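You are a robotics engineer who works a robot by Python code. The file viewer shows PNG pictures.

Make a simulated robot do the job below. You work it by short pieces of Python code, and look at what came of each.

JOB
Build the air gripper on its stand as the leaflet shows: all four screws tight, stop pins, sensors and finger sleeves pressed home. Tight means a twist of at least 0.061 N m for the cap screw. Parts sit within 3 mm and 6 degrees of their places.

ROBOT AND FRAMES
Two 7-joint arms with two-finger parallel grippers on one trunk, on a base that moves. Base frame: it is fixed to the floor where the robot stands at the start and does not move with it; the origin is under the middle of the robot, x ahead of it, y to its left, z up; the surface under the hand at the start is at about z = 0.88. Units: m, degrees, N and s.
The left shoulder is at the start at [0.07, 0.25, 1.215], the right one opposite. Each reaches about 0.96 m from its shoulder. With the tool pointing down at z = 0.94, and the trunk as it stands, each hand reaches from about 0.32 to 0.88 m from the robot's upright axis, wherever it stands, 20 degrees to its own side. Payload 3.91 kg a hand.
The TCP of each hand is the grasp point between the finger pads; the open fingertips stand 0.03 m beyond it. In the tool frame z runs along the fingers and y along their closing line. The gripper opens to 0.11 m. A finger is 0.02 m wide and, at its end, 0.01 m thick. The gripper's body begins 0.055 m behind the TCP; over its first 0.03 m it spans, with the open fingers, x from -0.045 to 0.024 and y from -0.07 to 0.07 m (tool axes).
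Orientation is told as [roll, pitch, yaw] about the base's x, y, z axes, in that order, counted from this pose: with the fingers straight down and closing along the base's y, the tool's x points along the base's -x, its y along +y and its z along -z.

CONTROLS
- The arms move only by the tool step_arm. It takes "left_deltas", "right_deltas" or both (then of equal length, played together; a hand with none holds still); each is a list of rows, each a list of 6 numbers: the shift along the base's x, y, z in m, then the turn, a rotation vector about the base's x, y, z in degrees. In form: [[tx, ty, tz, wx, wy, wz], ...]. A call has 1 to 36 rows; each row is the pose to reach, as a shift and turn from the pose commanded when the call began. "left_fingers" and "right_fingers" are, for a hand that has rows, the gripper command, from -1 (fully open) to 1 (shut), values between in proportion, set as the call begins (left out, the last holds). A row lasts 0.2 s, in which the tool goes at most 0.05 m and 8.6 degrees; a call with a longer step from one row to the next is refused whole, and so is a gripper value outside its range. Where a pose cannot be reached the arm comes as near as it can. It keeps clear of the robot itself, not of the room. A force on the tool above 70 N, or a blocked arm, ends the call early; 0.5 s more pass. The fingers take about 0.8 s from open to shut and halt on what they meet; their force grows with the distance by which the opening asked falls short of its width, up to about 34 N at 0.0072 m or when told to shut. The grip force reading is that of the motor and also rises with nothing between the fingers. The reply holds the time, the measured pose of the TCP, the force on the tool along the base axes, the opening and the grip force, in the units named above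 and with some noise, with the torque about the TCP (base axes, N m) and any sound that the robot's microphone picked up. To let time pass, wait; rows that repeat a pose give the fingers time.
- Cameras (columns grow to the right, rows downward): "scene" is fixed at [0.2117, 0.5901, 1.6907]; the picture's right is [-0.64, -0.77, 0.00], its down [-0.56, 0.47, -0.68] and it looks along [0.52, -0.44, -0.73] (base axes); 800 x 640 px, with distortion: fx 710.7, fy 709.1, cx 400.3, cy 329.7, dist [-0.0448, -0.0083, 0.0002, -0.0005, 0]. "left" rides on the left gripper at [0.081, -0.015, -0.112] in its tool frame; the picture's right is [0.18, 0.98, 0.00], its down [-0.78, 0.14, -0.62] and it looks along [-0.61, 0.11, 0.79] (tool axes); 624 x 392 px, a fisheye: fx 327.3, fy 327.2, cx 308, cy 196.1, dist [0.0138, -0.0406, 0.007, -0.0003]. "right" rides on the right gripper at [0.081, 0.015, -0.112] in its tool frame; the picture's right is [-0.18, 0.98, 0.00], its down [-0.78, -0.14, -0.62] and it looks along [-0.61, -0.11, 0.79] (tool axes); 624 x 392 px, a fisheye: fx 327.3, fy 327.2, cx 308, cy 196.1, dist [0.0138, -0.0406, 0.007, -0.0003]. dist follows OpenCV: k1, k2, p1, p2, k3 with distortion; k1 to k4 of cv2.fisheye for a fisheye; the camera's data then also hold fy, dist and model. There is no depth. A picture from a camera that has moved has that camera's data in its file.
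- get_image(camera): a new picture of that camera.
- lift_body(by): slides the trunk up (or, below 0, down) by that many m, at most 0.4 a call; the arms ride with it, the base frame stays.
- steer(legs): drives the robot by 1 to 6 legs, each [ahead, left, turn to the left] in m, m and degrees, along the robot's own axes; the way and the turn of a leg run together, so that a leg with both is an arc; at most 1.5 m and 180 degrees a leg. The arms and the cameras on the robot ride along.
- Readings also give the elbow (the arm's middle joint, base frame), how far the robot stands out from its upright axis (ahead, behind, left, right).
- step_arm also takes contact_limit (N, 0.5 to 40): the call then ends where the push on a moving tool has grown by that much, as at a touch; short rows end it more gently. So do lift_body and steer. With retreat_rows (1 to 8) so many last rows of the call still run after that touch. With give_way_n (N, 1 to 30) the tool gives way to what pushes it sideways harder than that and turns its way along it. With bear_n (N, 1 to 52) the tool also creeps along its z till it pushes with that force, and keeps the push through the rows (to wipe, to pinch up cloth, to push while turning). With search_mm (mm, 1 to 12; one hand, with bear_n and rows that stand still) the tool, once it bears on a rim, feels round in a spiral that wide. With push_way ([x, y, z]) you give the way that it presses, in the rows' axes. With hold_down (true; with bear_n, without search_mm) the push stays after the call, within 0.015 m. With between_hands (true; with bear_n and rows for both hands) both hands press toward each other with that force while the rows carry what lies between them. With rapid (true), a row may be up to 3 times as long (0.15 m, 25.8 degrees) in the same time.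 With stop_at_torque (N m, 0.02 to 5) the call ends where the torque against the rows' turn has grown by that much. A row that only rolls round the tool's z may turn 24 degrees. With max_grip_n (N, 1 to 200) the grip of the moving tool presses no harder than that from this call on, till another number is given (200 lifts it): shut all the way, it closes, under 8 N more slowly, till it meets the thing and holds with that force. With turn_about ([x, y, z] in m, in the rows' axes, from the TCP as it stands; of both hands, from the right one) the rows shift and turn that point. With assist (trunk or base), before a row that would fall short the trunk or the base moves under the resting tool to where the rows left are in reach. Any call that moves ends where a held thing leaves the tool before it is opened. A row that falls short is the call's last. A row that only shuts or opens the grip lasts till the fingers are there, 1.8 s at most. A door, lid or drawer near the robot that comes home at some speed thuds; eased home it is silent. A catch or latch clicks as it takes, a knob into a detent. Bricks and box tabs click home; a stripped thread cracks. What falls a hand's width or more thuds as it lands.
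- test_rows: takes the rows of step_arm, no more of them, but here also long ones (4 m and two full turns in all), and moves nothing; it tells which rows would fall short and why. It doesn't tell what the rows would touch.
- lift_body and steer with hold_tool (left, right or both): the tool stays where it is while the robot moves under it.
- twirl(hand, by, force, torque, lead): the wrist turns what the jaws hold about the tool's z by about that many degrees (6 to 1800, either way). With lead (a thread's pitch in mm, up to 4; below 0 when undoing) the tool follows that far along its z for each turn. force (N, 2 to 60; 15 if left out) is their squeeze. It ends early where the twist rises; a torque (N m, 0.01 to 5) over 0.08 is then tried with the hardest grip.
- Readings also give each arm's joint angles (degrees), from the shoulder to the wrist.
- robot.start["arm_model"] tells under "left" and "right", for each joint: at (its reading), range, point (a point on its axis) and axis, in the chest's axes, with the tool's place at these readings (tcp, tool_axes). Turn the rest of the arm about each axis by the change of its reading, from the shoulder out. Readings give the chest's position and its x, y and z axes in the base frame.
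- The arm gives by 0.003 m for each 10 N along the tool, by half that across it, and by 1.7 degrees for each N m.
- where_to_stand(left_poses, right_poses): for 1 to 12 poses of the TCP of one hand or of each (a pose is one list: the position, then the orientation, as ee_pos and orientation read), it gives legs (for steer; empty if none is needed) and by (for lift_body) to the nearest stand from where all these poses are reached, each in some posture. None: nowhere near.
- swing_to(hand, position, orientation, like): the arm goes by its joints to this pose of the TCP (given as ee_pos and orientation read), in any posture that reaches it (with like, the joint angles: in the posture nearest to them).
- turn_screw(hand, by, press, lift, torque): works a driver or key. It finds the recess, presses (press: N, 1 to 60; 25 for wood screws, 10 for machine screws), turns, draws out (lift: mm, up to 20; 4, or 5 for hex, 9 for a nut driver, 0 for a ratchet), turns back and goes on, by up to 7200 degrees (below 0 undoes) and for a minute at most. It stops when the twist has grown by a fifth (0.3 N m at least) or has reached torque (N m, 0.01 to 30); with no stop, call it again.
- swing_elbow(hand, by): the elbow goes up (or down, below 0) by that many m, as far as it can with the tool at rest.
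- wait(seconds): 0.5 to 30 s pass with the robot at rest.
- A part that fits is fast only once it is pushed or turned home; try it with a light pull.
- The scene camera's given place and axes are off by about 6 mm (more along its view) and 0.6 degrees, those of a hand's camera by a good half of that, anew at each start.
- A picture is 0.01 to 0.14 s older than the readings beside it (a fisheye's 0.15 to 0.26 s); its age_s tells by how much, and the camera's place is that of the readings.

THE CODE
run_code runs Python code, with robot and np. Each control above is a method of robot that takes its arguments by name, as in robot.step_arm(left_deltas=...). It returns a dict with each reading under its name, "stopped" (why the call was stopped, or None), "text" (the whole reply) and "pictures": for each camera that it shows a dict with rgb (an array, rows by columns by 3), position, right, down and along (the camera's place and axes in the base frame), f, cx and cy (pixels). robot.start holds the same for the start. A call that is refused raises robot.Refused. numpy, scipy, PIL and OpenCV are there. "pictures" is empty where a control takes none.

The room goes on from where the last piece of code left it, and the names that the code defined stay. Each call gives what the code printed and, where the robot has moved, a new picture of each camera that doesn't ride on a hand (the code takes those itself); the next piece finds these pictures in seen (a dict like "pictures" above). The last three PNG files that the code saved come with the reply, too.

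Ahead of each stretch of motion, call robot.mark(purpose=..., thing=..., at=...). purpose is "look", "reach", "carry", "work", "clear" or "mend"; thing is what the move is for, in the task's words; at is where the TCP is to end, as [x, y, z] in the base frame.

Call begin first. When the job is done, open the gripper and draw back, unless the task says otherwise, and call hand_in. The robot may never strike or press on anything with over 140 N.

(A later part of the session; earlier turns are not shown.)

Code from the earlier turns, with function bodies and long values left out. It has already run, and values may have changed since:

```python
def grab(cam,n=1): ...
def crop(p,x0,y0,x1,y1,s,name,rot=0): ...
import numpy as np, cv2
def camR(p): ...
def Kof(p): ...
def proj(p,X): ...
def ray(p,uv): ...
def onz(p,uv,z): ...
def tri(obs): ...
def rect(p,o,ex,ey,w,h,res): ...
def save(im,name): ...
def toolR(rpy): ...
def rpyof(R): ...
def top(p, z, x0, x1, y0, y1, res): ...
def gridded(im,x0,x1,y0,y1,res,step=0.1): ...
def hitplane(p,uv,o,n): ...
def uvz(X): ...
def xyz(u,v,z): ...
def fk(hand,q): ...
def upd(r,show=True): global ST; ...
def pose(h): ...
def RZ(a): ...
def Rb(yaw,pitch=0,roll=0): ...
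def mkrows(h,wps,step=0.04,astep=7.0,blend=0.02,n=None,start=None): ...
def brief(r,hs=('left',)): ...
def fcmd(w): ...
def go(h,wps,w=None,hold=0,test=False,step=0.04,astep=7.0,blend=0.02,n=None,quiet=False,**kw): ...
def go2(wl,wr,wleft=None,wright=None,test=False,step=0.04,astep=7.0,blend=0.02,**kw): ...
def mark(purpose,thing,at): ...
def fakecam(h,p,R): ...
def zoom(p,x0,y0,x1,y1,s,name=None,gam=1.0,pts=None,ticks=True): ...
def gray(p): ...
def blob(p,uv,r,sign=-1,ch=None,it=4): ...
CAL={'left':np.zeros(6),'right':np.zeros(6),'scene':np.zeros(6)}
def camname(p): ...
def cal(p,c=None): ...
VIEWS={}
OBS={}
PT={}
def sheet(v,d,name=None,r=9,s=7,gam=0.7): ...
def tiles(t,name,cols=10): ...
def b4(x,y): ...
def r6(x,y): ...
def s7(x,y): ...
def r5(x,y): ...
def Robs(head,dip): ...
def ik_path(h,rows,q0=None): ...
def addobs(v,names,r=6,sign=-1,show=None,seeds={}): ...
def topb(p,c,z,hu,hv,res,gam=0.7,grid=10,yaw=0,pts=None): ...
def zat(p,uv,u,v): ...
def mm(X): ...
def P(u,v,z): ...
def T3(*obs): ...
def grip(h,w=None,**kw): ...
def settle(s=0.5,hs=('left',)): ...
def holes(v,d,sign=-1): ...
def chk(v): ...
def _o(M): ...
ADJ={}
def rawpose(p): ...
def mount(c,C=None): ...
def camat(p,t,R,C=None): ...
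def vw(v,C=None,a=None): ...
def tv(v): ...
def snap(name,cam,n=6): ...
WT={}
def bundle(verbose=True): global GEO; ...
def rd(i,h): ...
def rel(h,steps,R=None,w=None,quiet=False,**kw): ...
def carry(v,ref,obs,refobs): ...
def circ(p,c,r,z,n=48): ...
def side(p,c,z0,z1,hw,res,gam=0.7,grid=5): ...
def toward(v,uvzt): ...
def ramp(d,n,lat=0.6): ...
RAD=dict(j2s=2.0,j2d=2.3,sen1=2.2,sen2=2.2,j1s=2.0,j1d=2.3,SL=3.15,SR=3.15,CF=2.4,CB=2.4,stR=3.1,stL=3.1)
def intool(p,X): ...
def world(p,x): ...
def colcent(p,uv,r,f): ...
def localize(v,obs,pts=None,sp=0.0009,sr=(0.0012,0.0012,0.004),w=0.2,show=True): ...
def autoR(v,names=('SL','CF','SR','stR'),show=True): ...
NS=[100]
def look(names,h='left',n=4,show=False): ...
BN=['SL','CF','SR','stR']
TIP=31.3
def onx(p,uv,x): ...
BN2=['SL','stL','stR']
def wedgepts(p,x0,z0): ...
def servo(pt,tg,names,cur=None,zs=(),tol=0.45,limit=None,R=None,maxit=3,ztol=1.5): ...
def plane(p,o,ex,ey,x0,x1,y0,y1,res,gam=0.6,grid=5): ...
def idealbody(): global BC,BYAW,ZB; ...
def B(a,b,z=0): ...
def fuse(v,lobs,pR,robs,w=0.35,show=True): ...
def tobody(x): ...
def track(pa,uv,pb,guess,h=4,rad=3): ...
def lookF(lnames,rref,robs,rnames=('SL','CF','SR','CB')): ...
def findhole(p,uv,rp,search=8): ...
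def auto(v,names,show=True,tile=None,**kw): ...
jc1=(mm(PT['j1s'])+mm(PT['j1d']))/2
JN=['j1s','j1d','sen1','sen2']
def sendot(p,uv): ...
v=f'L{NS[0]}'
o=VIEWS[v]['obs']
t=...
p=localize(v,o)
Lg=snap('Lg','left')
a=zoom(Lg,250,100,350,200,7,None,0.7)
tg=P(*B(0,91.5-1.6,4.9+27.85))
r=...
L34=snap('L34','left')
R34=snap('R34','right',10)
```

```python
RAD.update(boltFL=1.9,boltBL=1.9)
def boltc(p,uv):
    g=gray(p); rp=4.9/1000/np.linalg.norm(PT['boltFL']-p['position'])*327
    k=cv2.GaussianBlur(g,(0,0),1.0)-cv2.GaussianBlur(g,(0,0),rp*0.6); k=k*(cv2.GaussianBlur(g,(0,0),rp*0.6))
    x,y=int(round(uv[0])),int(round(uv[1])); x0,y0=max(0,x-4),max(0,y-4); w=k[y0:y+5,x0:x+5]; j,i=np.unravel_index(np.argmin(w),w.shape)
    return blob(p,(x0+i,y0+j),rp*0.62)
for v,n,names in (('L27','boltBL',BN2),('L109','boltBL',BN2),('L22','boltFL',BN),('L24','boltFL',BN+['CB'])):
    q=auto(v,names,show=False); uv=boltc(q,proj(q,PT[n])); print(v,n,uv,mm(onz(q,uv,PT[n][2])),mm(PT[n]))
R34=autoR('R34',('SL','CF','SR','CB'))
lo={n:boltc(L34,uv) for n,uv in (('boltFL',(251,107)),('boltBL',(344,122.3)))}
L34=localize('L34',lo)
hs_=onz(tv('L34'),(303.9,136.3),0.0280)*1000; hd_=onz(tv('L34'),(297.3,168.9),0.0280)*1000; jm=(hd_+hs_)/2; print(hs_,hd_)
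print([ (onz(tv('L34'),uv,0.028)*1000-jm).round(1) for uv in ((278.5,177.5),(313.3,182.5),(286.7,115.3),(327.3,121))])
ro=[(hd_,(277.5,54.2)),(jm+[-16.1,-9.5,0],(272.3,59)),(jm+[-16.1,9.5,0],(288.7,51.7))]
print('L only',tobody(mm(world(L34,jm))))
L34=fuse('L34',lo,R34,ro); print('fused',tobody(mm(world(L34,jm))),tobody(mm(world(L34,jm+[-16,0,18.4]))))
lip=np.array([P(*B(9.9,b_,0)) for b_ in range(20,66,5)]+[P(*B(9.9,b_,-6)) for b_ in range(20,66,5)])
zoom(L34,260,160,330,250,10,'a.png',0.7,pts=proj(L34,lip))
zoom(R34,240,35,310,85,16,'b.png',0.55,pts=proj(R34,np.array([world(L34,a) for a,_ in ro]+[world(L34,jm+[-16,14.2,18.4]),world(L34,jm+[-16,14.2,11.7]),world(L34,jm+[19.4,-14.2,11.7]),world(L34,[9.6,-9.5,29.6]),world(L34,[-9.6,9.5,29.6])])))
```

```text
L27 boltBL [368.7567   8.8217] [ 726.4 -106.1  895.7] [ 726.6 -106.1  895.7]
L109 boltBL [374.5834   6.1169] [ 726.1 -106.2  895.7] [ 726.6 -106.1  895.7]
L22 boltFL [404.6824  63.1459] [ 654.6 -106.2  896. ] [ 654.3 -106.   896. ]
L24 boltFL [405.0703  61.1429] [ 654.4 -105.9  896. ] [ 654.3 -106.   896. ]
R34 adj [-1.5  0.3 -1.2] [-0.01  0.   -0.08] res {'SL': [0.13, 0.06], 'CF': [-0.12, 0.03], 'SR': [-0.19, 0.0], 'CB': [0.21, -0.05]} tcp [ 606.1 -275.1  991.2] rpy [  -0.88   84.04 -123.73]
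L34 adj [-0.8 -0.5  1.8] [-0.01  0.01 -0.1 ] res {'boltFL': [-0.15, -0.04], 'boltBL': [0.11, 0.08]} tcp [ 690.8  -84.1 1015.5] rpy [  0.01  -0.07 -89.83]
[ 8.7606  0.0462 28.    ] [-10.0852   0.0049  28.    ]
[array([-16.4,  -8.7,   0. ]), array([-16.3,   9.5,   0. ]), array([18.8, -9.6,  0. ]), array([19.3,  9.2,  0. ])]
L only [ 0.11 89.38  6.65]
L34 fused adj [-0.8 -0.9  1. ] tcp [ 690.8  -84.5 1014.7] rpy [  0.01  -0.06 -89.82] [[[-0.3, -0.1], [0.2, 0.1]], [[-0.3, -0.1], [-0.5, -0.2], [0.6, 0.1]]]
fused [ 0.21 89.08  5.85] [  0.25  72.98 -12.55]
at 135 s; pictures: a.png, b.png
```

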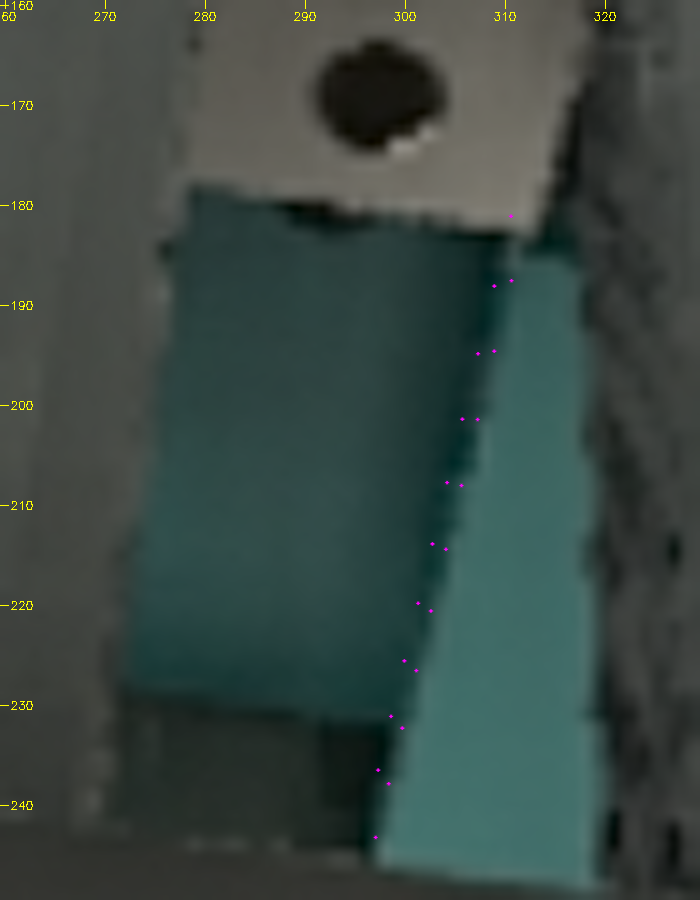

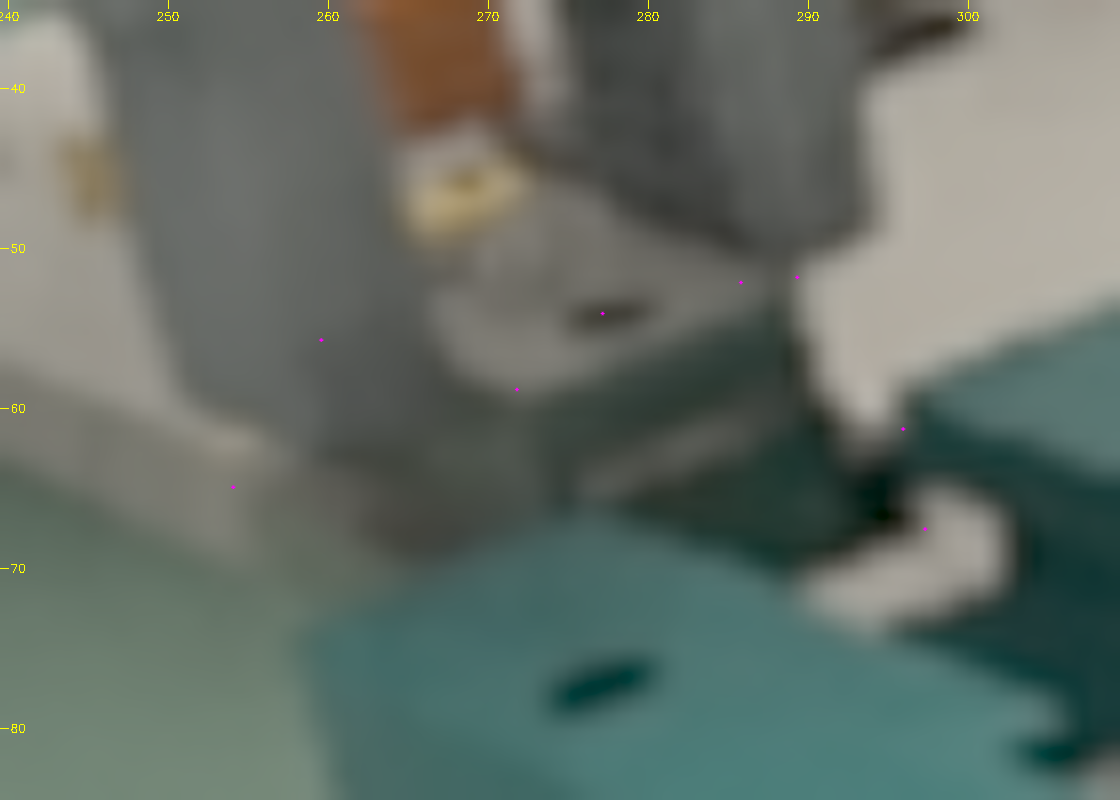

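```python
def lookL(rref,robs):
    NS[0]+=1; v=f'L{NS[0]}'; vr=f'R{NS[0]}'; p=snap(v,'left',4); snap(vr,'right',8); q=autoR(vr,('SL','CF','SR','CB'),show=False)
    lo={n:boltc(p,proj(p,PT[n])) for n in ('boltFL','boltBL')}; p=localize(v,lo,show=False); o=[]
    for a,uv in robs:
        u2,sc=track(rref,uv,q,proj(q,world(p,a)),h=3)
        if sc>0.85: o.append((a,u2))
    return (fuse(v,lo,q,o) if o else p),q
nose=jm+[-16,0,18.4]
mark('carry','jaw',P(*B(0,31,32.9)))
r=rel('left',[(-0.25,-2,-1.0),(-0.25,-4,-1.0)]+[(-0.25,-5.3,-1.0)]*3,R=RZ(-0.3)@pose('left')[1],contact_limit=5)
p,q=lookL(R34,ro); c=tobody(mm(world(p,nose))); print(c)
d=np.array([-c[0],0,-13.55-c[2]])
if np.abs(d).max()<1.5:
    r=rel('left',[(d[0],-s,d[2]) for s in (0.5,1.5,2.5,3.5,5,6.5,6.5,6.5)],contact_limit=5)
    p,q=lookL(R34,ro); c=tobody(mm(world(p,nose))); print(c)
zoom(q,240,35,310,85,16,'b.png',0.55)
```

```text
t=136.3 stopped=None
 left: uvz=[ 0.6919 -0.0894  1.0129] rpy_b=[  0.1   0.  -89.8] F=[-0.4, 0.6, -1.5] mean=[-0.55, 0.11, -1.46] T=[0.01, -0.04, 0.02] w=0.0189 g=34.4 q=[99.6, 29.7, -102.4, 108.3, 95.4, -80.0, 1.1]
  >> left joints allow a turn about the tool's z of: [170.0, -170.0]
L121 fused adj [-1.2  1.1  0.3] tcp [ 691.   -87.9 1013. ] rpy [ -0.03  -0.03 -90.08] [[[-0.4, -0.2], [0.4, 0.2]], [[-0.0, -0.2], [-0.7, -0.3], [0.6, 0.2]]]
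[  0.36  69.58 -14.25]
t=138.1 stopped=None
 left: uvz=[ 0.6898 -0.0956  1.0138] rpy_b=[  0.1   0.  -89.8] F=[-0.1, 0.1, -0.3] mean=[-0.15, 0.09, -0.55] T=[0.0, -0.01, 0.0] w=0.0189 g=33.9 q=[99.5, 28.8, -102.1, 107.6, 95.5, -80.1, 1.4]
  >> left joints allow a turn about the tool's z of: [170.0, -170.0]
L122 fused adj [0.7 1.3 0.3] tcp [ 690.8  -94.4 1013.9] rpy [ -0.1   -0.11 -89.91] [[[-0.3, -0.1], [0.4, 0.1]], [[0.0, -0.2], [-0.7, -0.4], [0.8, 0.3]]]
[  0.07  62.98 -13.35]
at 138 s; pictures: scene, b.png
```

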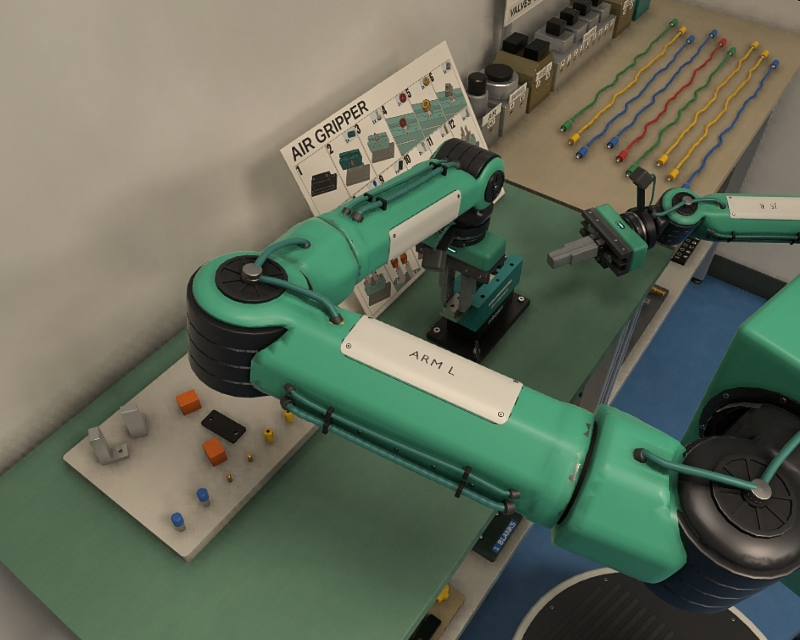

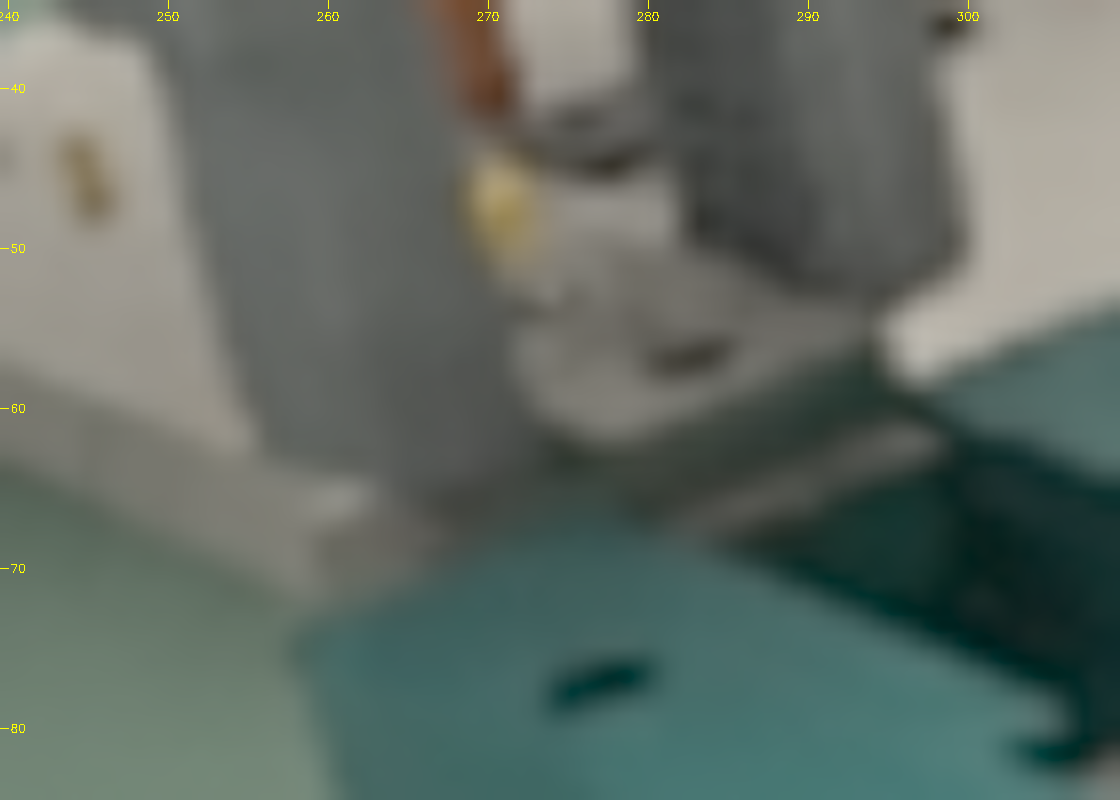

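```python
r=rel('left',[(-s*0.0026,-s,0) for s in (2,4,7,11,16,21,26,31,36,40,43,45.5,47.5,48.6,48.6,48.6)],contact_limit=6)
NS[0]+=1; v=f'L{NS[0]}'; p=snap(v,'left',5); R35=snap('R35','right',10); R35=autoR('R35',('SR','CB','stR','SL'))
p=auto(v,['stL','SL','CB']); print(tobody(mm(world(p,jm))))
zoom(p,200,20,420,250,5,'a.png',0.7); zoom(R35,270,40,410,130,9,'b.png',0.55)
```

```text
t=141.5 stopped=None
 left: uvz=[ 0.6911 -0.1442  1.0149] rpy_b=[ -0.2   0.1 -90.2] F=[0.3, 0.8, -0.4] mean=[-0.24, 1.17, -0.13] T=[0.01, -0.02, -0.02] w=0.0189 g=33.9 q=[98.9, 21.8, -101.5, 101.7, 96.4, -80.4, 2.2]
  >> left joints allow a turn about the tool's z of: [170.0, -170.0]
R35 adj [-1.7  0.5 -1.3] [ 0.02  0.01 -0.08] res {'SR': [0.13, -0.03], 'CB': [0.21, -0.26], 'stR': [-0.54, 0.3]} tcp [ 605.9 -275.   991.1] rpy [  -1.11   84.07 -123.96]
L123 adj [ 1.1  8.5 19.1] [-0.03 -0.01  0.56] res {'stL': [-5.24, 0.08], 'SL': [0.08, -3.71], 'CB': [0.7, 0.7]} tcp [ 692.6 -135.5 1033.6] rpy [ -0.1    0.05 -89.53]
[ 2.04 38.09 24.75]
at 142 s; pictures: scene, a.png, b.png
```

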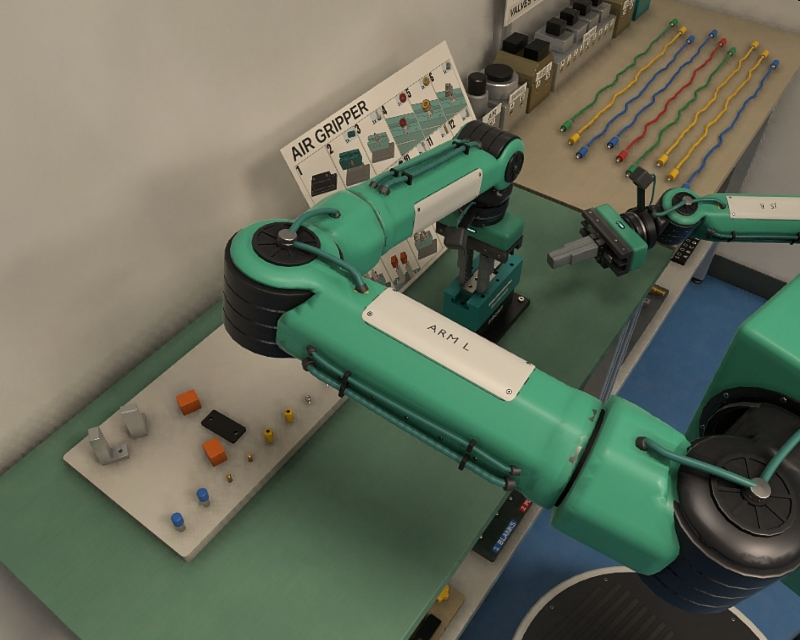

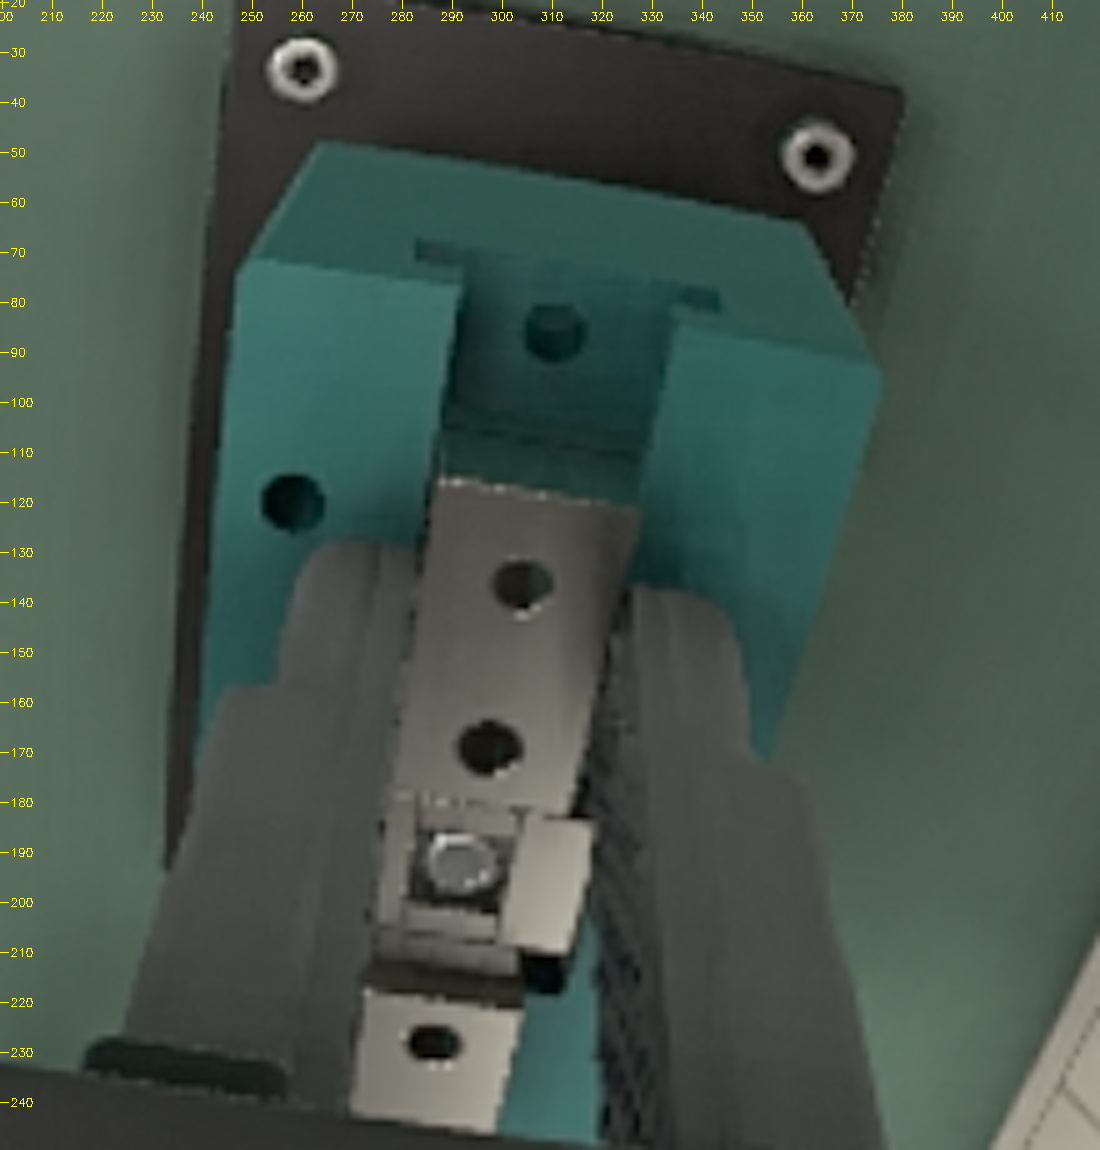

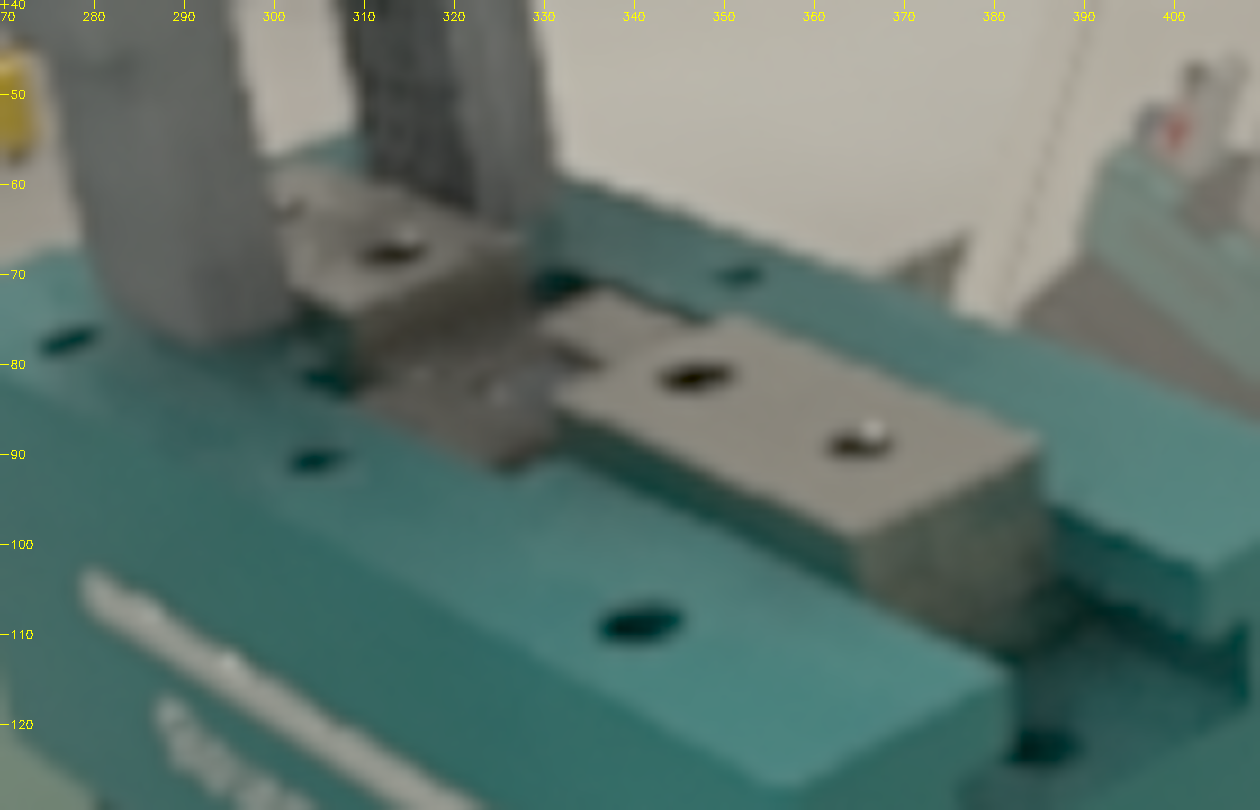

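```python
ADJ.pop(v,None); p=vw(v)
o={n:boltc(p,proj(p,PT[n])) for n in ('boltFL','boltBL')}; o['SL']=blob(p,(258,120),10); o['stL']=np.array([310.2,85.8])
p=localize(v,o); print('left jaw',tobody(mm(world(p,jm))))
X,e=tri([(p,(286,228)),(R35,blob(R35,(347,81.3),6))]); print('right dowel hole',tobody(mm(X)),e)
X,e=tri([(p,(297.3,168.9)),(R35,(313,67.3))]); print('left dowel hole',tobody(mm(X)),e)
print('rod',tobody(mm(onz(p,(291.7,191.5),0.9793))))
```

```text
L123 adj [-0.7  1.4  1.1] [ 0.08  0.02 -0.23] res {'boltFL': [-0.17, -0.36], 'boltBL': [0.11, -0.05], 'SL': [0.11, -0.13], 'stL': [-0.09, 0.58]} tcp [ 690.8 -142.6 1015.5] rpy [ -0.13   0.15 -90.32]
left jaw [ 0.26 31.08  6.65]
right dowel hole [  0.29 -21.62   4.95] [array([-0.1, -0. ]), array([ 0., -0.])]
left dowel hole [ 0.28 20.78  5.35] [array([0.1, 0.1]), array([-0.,  0.])]
rod [ 0.14  0.68 -1.55]
at 142 s; pictures: none, as the robot has not moved
```

```python
mark('clear','jaw',P(690.8,-143,1024))
r=rel('left',[(0,0,0),(0,0,0),(0,0,3)],w=0.028,quiet=True)
tg=P(793.9,311.5,972)
mark('reach','stop pin',tg)
r=go('left',[(P(691,-138,1048),None),(P(745,80,1040),None),(P(791,298,1005),Rb(-90)),(tg,None)],hold=2,step=0.045)
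L36=snap('L36','left'); S36=snap('S36','scene')
zoom(L36,0,0,624,260,2.4,'a.png',0.8); zoom(L36,260,15,345,160,7,'b.png',0.8)
```

```text
t=146.6 stopped=None
 left: uvz=[0.7941 0.3118 0.9726] rpy_b=[ -0.3   0.1 -90.2] F=[-1.0, 0.1, 1.1] mean=[0.15, 0.08, -0.09] T=[0.0, 0.01, -0.01] w=0.0281 g=0.1 q=[96.2, 75.2, -104.7, 101.2, 89.8, -81.2, -50.6]
  >> left joints allow a turn about the tool's z of: [120.0, -220.0]
at 147 s; pictures: scene, a.png, b.png
```

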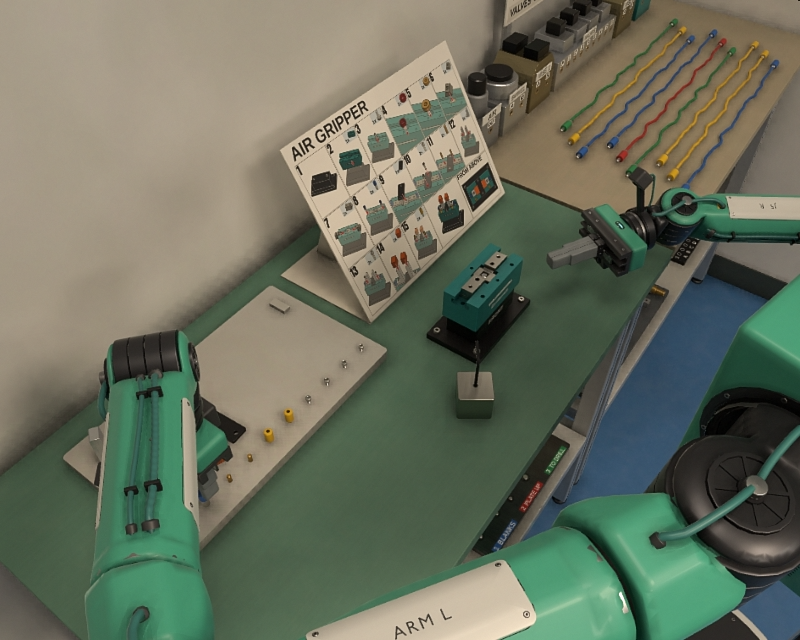

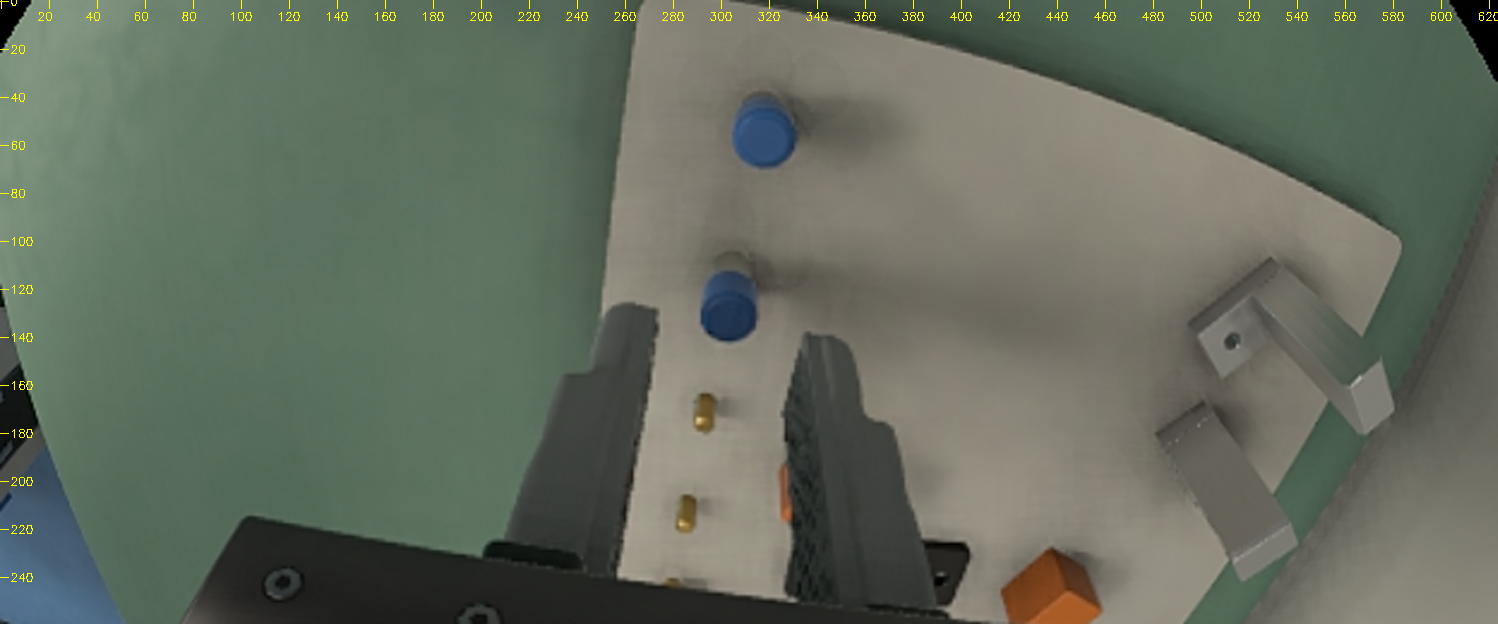

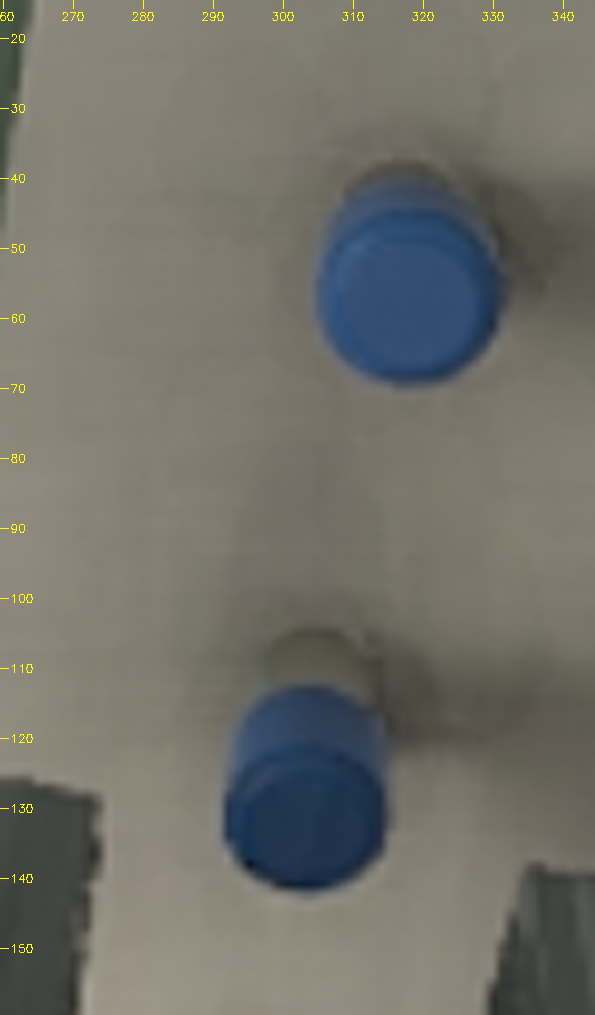

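```python
def ramp(d,n,lat=0.6,hold=0):
    t=np.arange(1,n+1)/n; s=np.sin(t*np.pi/2) if n>1 else t
    k=np.minimum(1,t/lat)
    return [(d[0]*a,d[1]*a,d[2]*b) for a,b in zip(k,s)]+[tuple(d)]*hold
print(T3(('L36',(303.2,131.5)),('L10',(549.3,115.5)),('L2',(450.8,57.5)),('L25',(228.3,138))),T3(('L36',(318,57)),('L2',(493,62.5)),('L25',(212,64))))
c=mm(onz(L36,(303.2,131.5),0.9237)); tg=np.array([c[0],c[1],923.7-8+TIP]); d=toward('L36',tg); print(c,d)
mark('reach','stop pin',P(*tg))
r=rel('left',ramp(d,4),R=Rb(-90),quiet=True)
r=grip('left')
assert 0.011<r['left_width']<0.0145
Lg=snap('Lg','left'); a=zoom(Lg,265,105,345,185,8,None,0.7)
mark('carry','stop pin',P(*B(0,-58.35,60)))
r=rel('left',[(0,0,z) for z in (2,5,9,14,20,28)],contact_limit=15)
Lh=snap('Lh','left'); save(np.hstack([a,zoom(Lh,265,105,345,185,8,None,0.7)]),'a.png')
Rh=snap('Rh','right',10); zoom(Rh,200,0,270,60,14,'b.png',0.7)
```

```text
(array([794.3, 312.1, 922.3]), [[0.1, 0.4], [-0.3, -0.6], [0.5, 0.3], [-0.1, -0.1]]) (array([794. , 354.1, 922. ]), [[-0.3, 0.4], [-0.1, 0.2], [-0.2, -0.6]])
[794.1 313.1 923.7] [  0.6   1.  -25. ]
t=148.2 stopped=None
 left: uvz=[0.7942 0.3117 0.9475] rpy_b=[  0.2  -0.2 -89.8] F=[0.3, 0.6, 0.9] mean=[-0.24, -0.37, 0.12] T=[0.0, 0.03, -0.01] w=0.0116 g=33.9 q=[96.6, 74.8, -108.6, 100.8, 89.1, -77.1, -49.9]
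  >> left joints allow a turn about the tool's z of: [120.0, -220.0]
t=149.9 stopped=None
 left: uvz=[0.7938 0.3108 0.9741] rpy_b=[  0.2  -0.2 -89.8] F=[-1.0, 0.6, -0.8] mean=None T=[0.02, 0.01, 0.04] w=0.0116 g=34.1 q=[98.4, 75.4, -106.6, 101.7, 90.1, -80.8, -49.9]
  >> left joints allow a turn about the tool's z of: [120.0, -220.0]
at 150 s; pictures: scene, a.png, b.png
```

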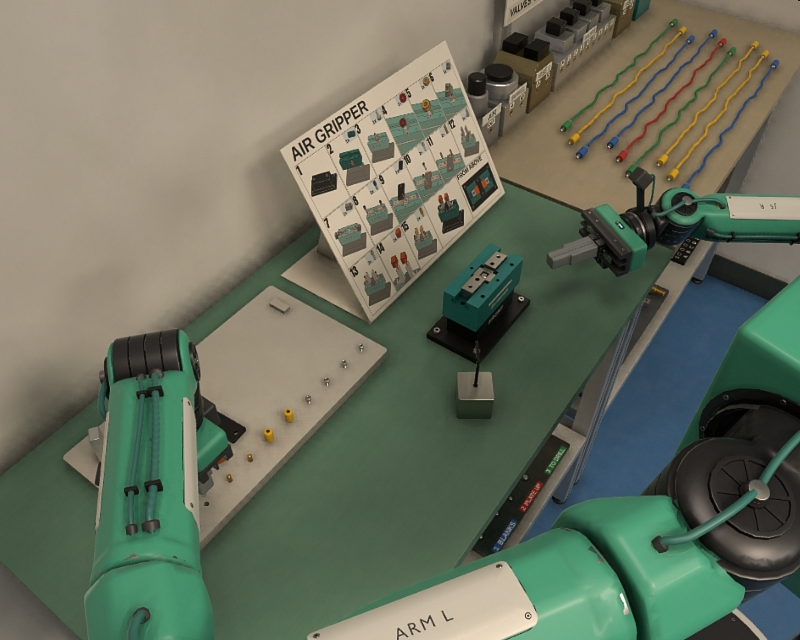

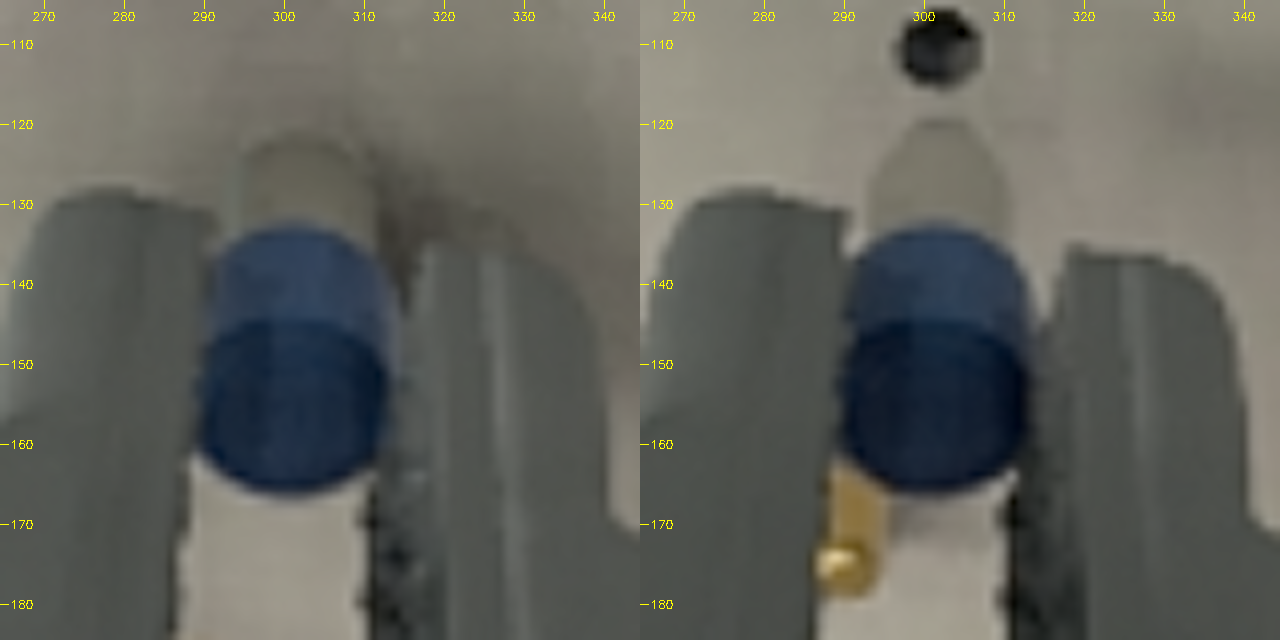

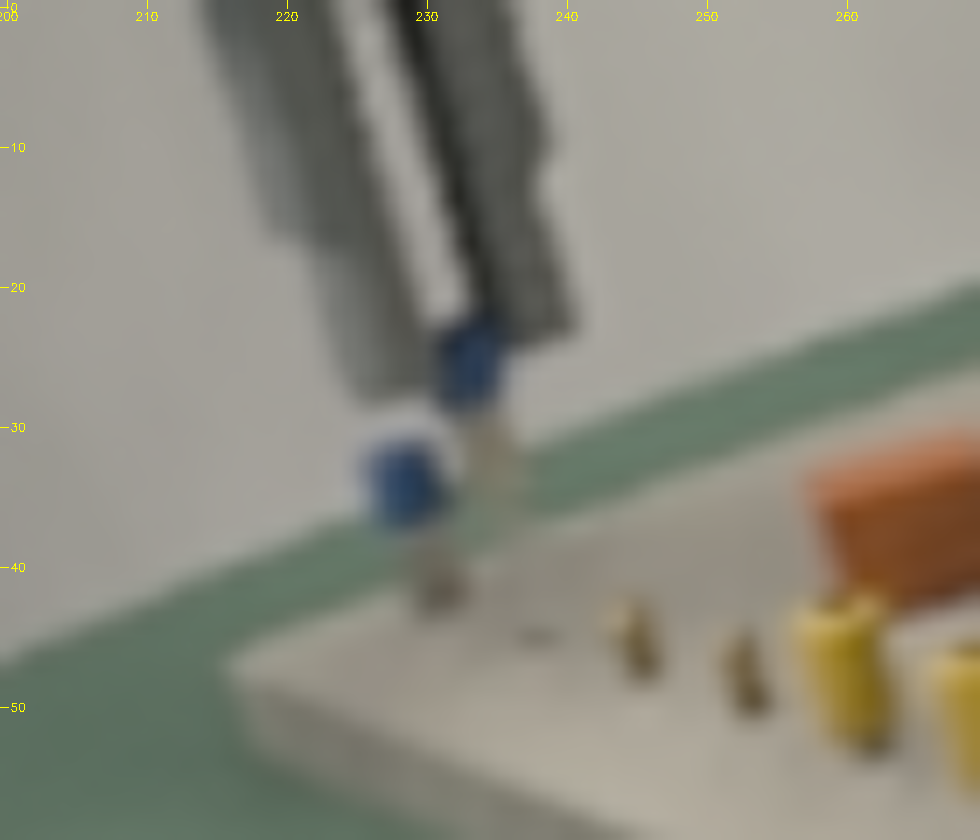

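```python
tg=P(*B(0,-58.35,62))
r=go('left',[(P(790,300,1015),None),(P(740,40,1068),None),(P(692,-215,1072),Rb(-89.95)),(P(690.3,-233,1060),None),(tg,None)],hold=2,step=0.045)
L37=snap('L37','left'); R37=snap('R37','right',12)
zoom(L37,200,0,420,230,5,'a.png',0.7); zoom(R37,340,30,430,135,11,'b.png',0.55)
```

```text
t=154.4 stopped=None
 left: uvz=[ 0.6901 -0.2315  1.0435] rpy_b=[  0.3   0.  -90.1] F=[-0.3, 0.3, 0.2] mean=[-0.01, 0.09, -0.21] T=[0.0, 0.0, 0.01] w=0.0116 g=34.4 q=[100.5, 9.5, -99.2, 89.4, 100.0, -82.7, 2.1]
  >> left joints allow a turn about the tool's z of: [170.0, -200.0]
at 154 s; pictures: scene, a.png, b.png
```

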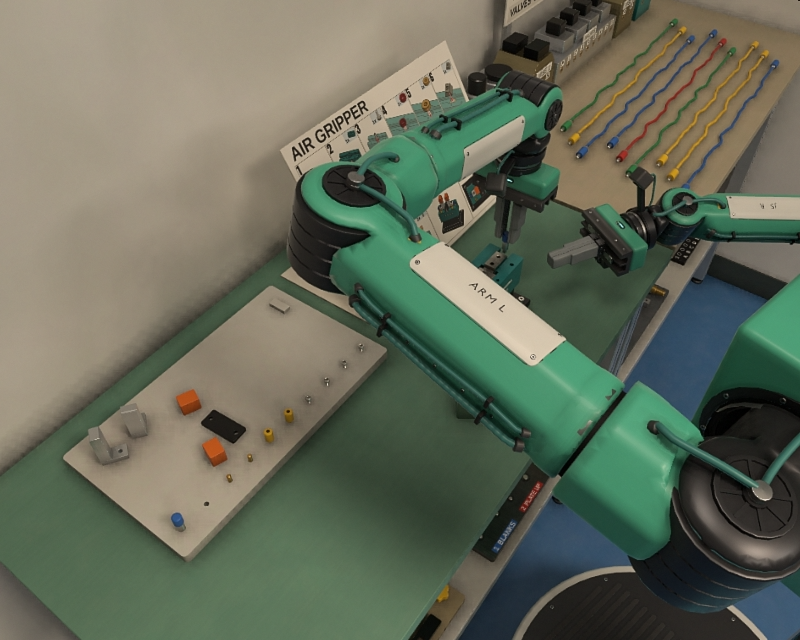

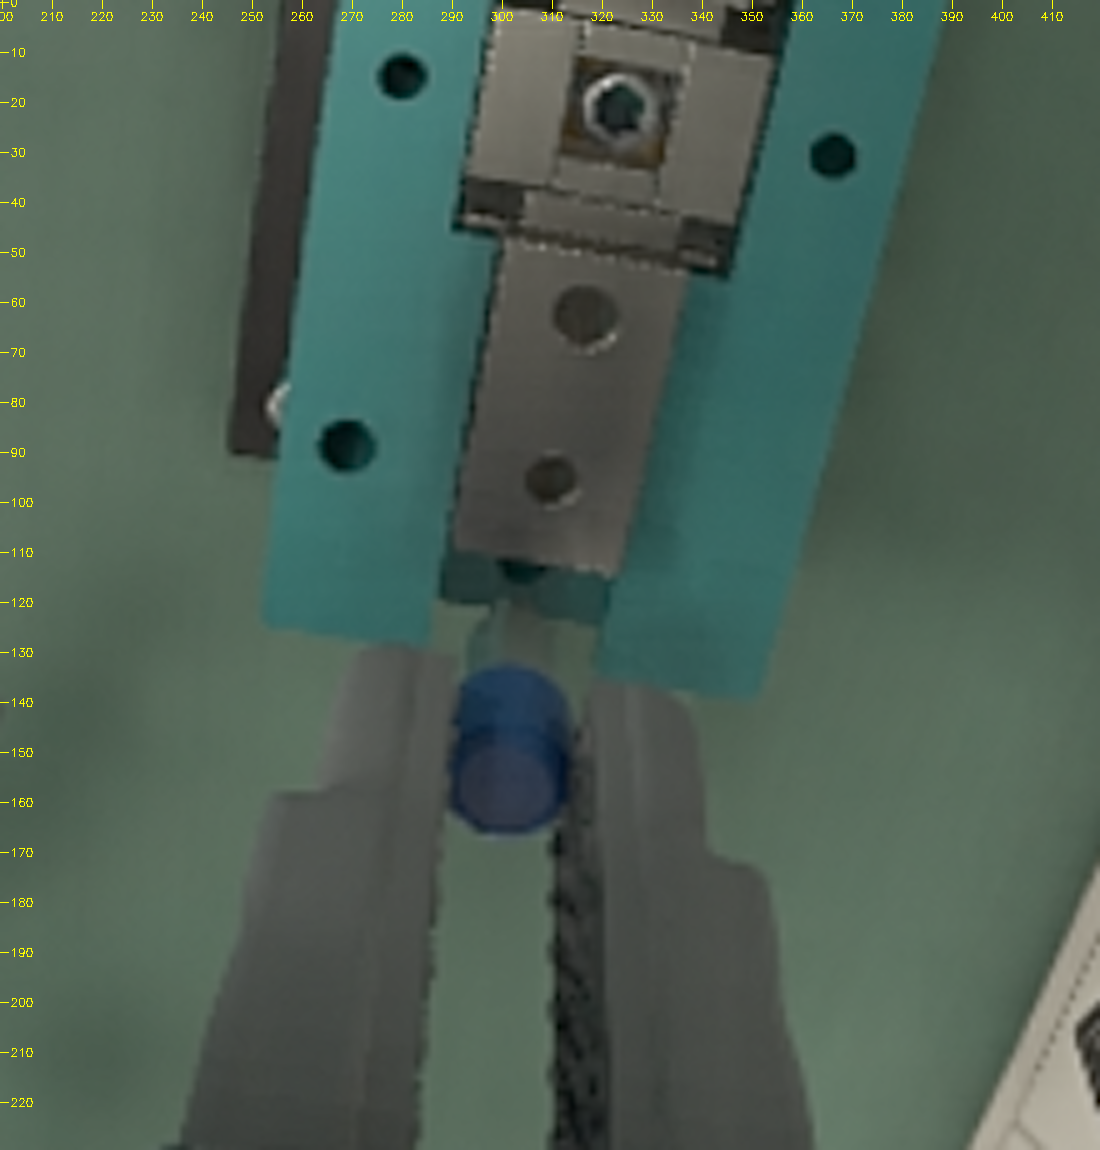

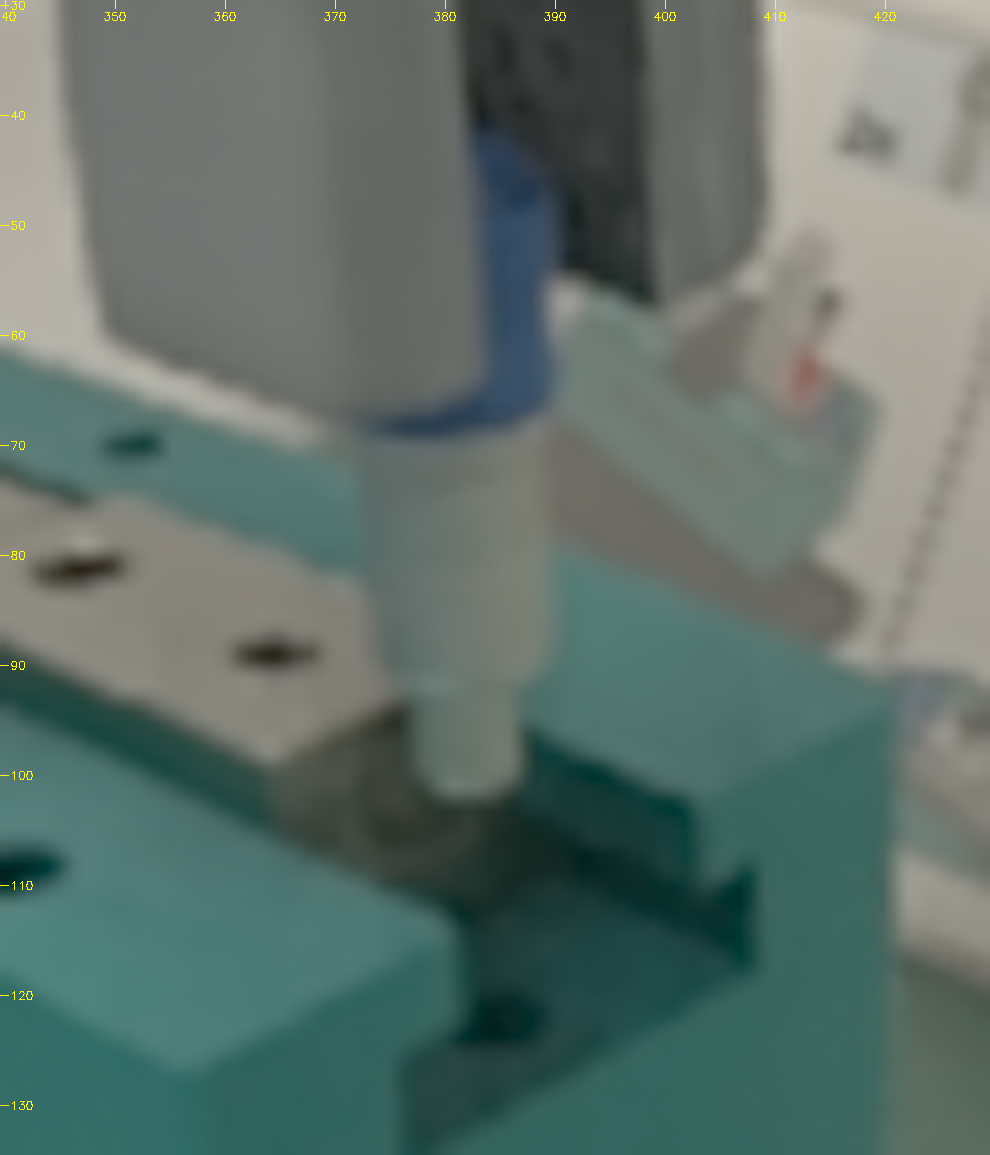

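```python
RN=['CF','CB','SR']
L37=auto('L37',RN); R37=autoR('R37',('SL','CF','SR','CB'))
def ontool(pR,uv,pL,y=0.15):
    t,R=pL['T']; o=R.T@(pR['position']-t); w=R.T@ray(pR,uv); return (o+w*(y/1000-o[1])/w[1])*1000
tip=ontool(R37,(382.1,100.4),L37); sh=ontool(R37,(381.7,89.0),L37); hb_=ontool(R37,(381.2,65.3),L37); print(tip,sh,hb_,tobody(mm(world(L37,tip))))
for z in (24,25,26): print(z,onz(tv('L37'),(300.8,155.8),z/1000)*1000)
X,e=tri([(L37,(302,124.0)),(R37,(382.1,100.4))]); print(intool(L37,X),e)
def cyl(p,pL,x,y,r,z,n=16):
    a=np.linspace(0,2*np.pi,n,endpoint=False); return proj(p,np.array([world(pL,[x+r*np.cos(t),y+r*np.sin(t),z]) for t in a]))
def pinpts(p): return np.vstack([cyl(p,L37,tip[0],0.15,r_,z) for r_,z in ((2.6,tip[2]),(4.7,sh[2]),(5.9,hb_[2]),(5.9,sh[2]-27.5))])
save(np.hstack([zoom(L37,275,105,330,175,11,None,0.7,pts=pinpts(L37)),zoom(R37,360,38,410,108,11,None,0.55,pts=pinpts(R37))]),'a.png')
for n,uv,vv in (('JRd',(316.5,63),(346.5,81.3)),('JRs',(309.7,95.3),(364.5,88.8))):
    X,e=tri([(L37,uv),(R37,vv)]); print(n,tobody(mm(X)),e)
```

```text
L37 adj [-0.2 -1.7  0.8] [-0.   -0.   -0.17] res {'CF': [-0.09, -0.12], 'CB': [0.03, 0.17], 'SR': [0.05, -0.01]} tcp [ 689.  -232.6 1044.3] rpy [  0.22   0.01 -90.31]
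R37 adj [-0.8 -0.  -0.7] [-0.    0.   -0.02] res {'SL': [-0.02, 0.03], 'CF': [0.06, -0.01], 'SR': [-0.11, 0.05], 'CB': [0.07, -0.05]} tcp [ 605.9 -275.5  991.2] rpy [   0.19   84.08 -122.64]
[ 0.3228  0.15   60.5327] [-0.0087  0.15   52.2995] [-1.1305  0.15   35.9738] [ -0.91 -58.12   2.95]
24 [ 0.2584  0.1076 24.    ]
25 [-0.3465  0.1898 25.    ]
26 [-0.9514  0.272  26.    ]
[-0.27 -0.07 60.11] [array([-0.3, -0.3]), array([ 0.4, -0.2])]
JRd [  0.29 -21.62   4.85] [array([-0.1, -0. ]), array([ 0., -0.])]
JRs [  0.24 -40.32   4.85] [array([0.2, 0.1]), array([-0.2,  0.1])]
at 154 s; pictures: a.png
```

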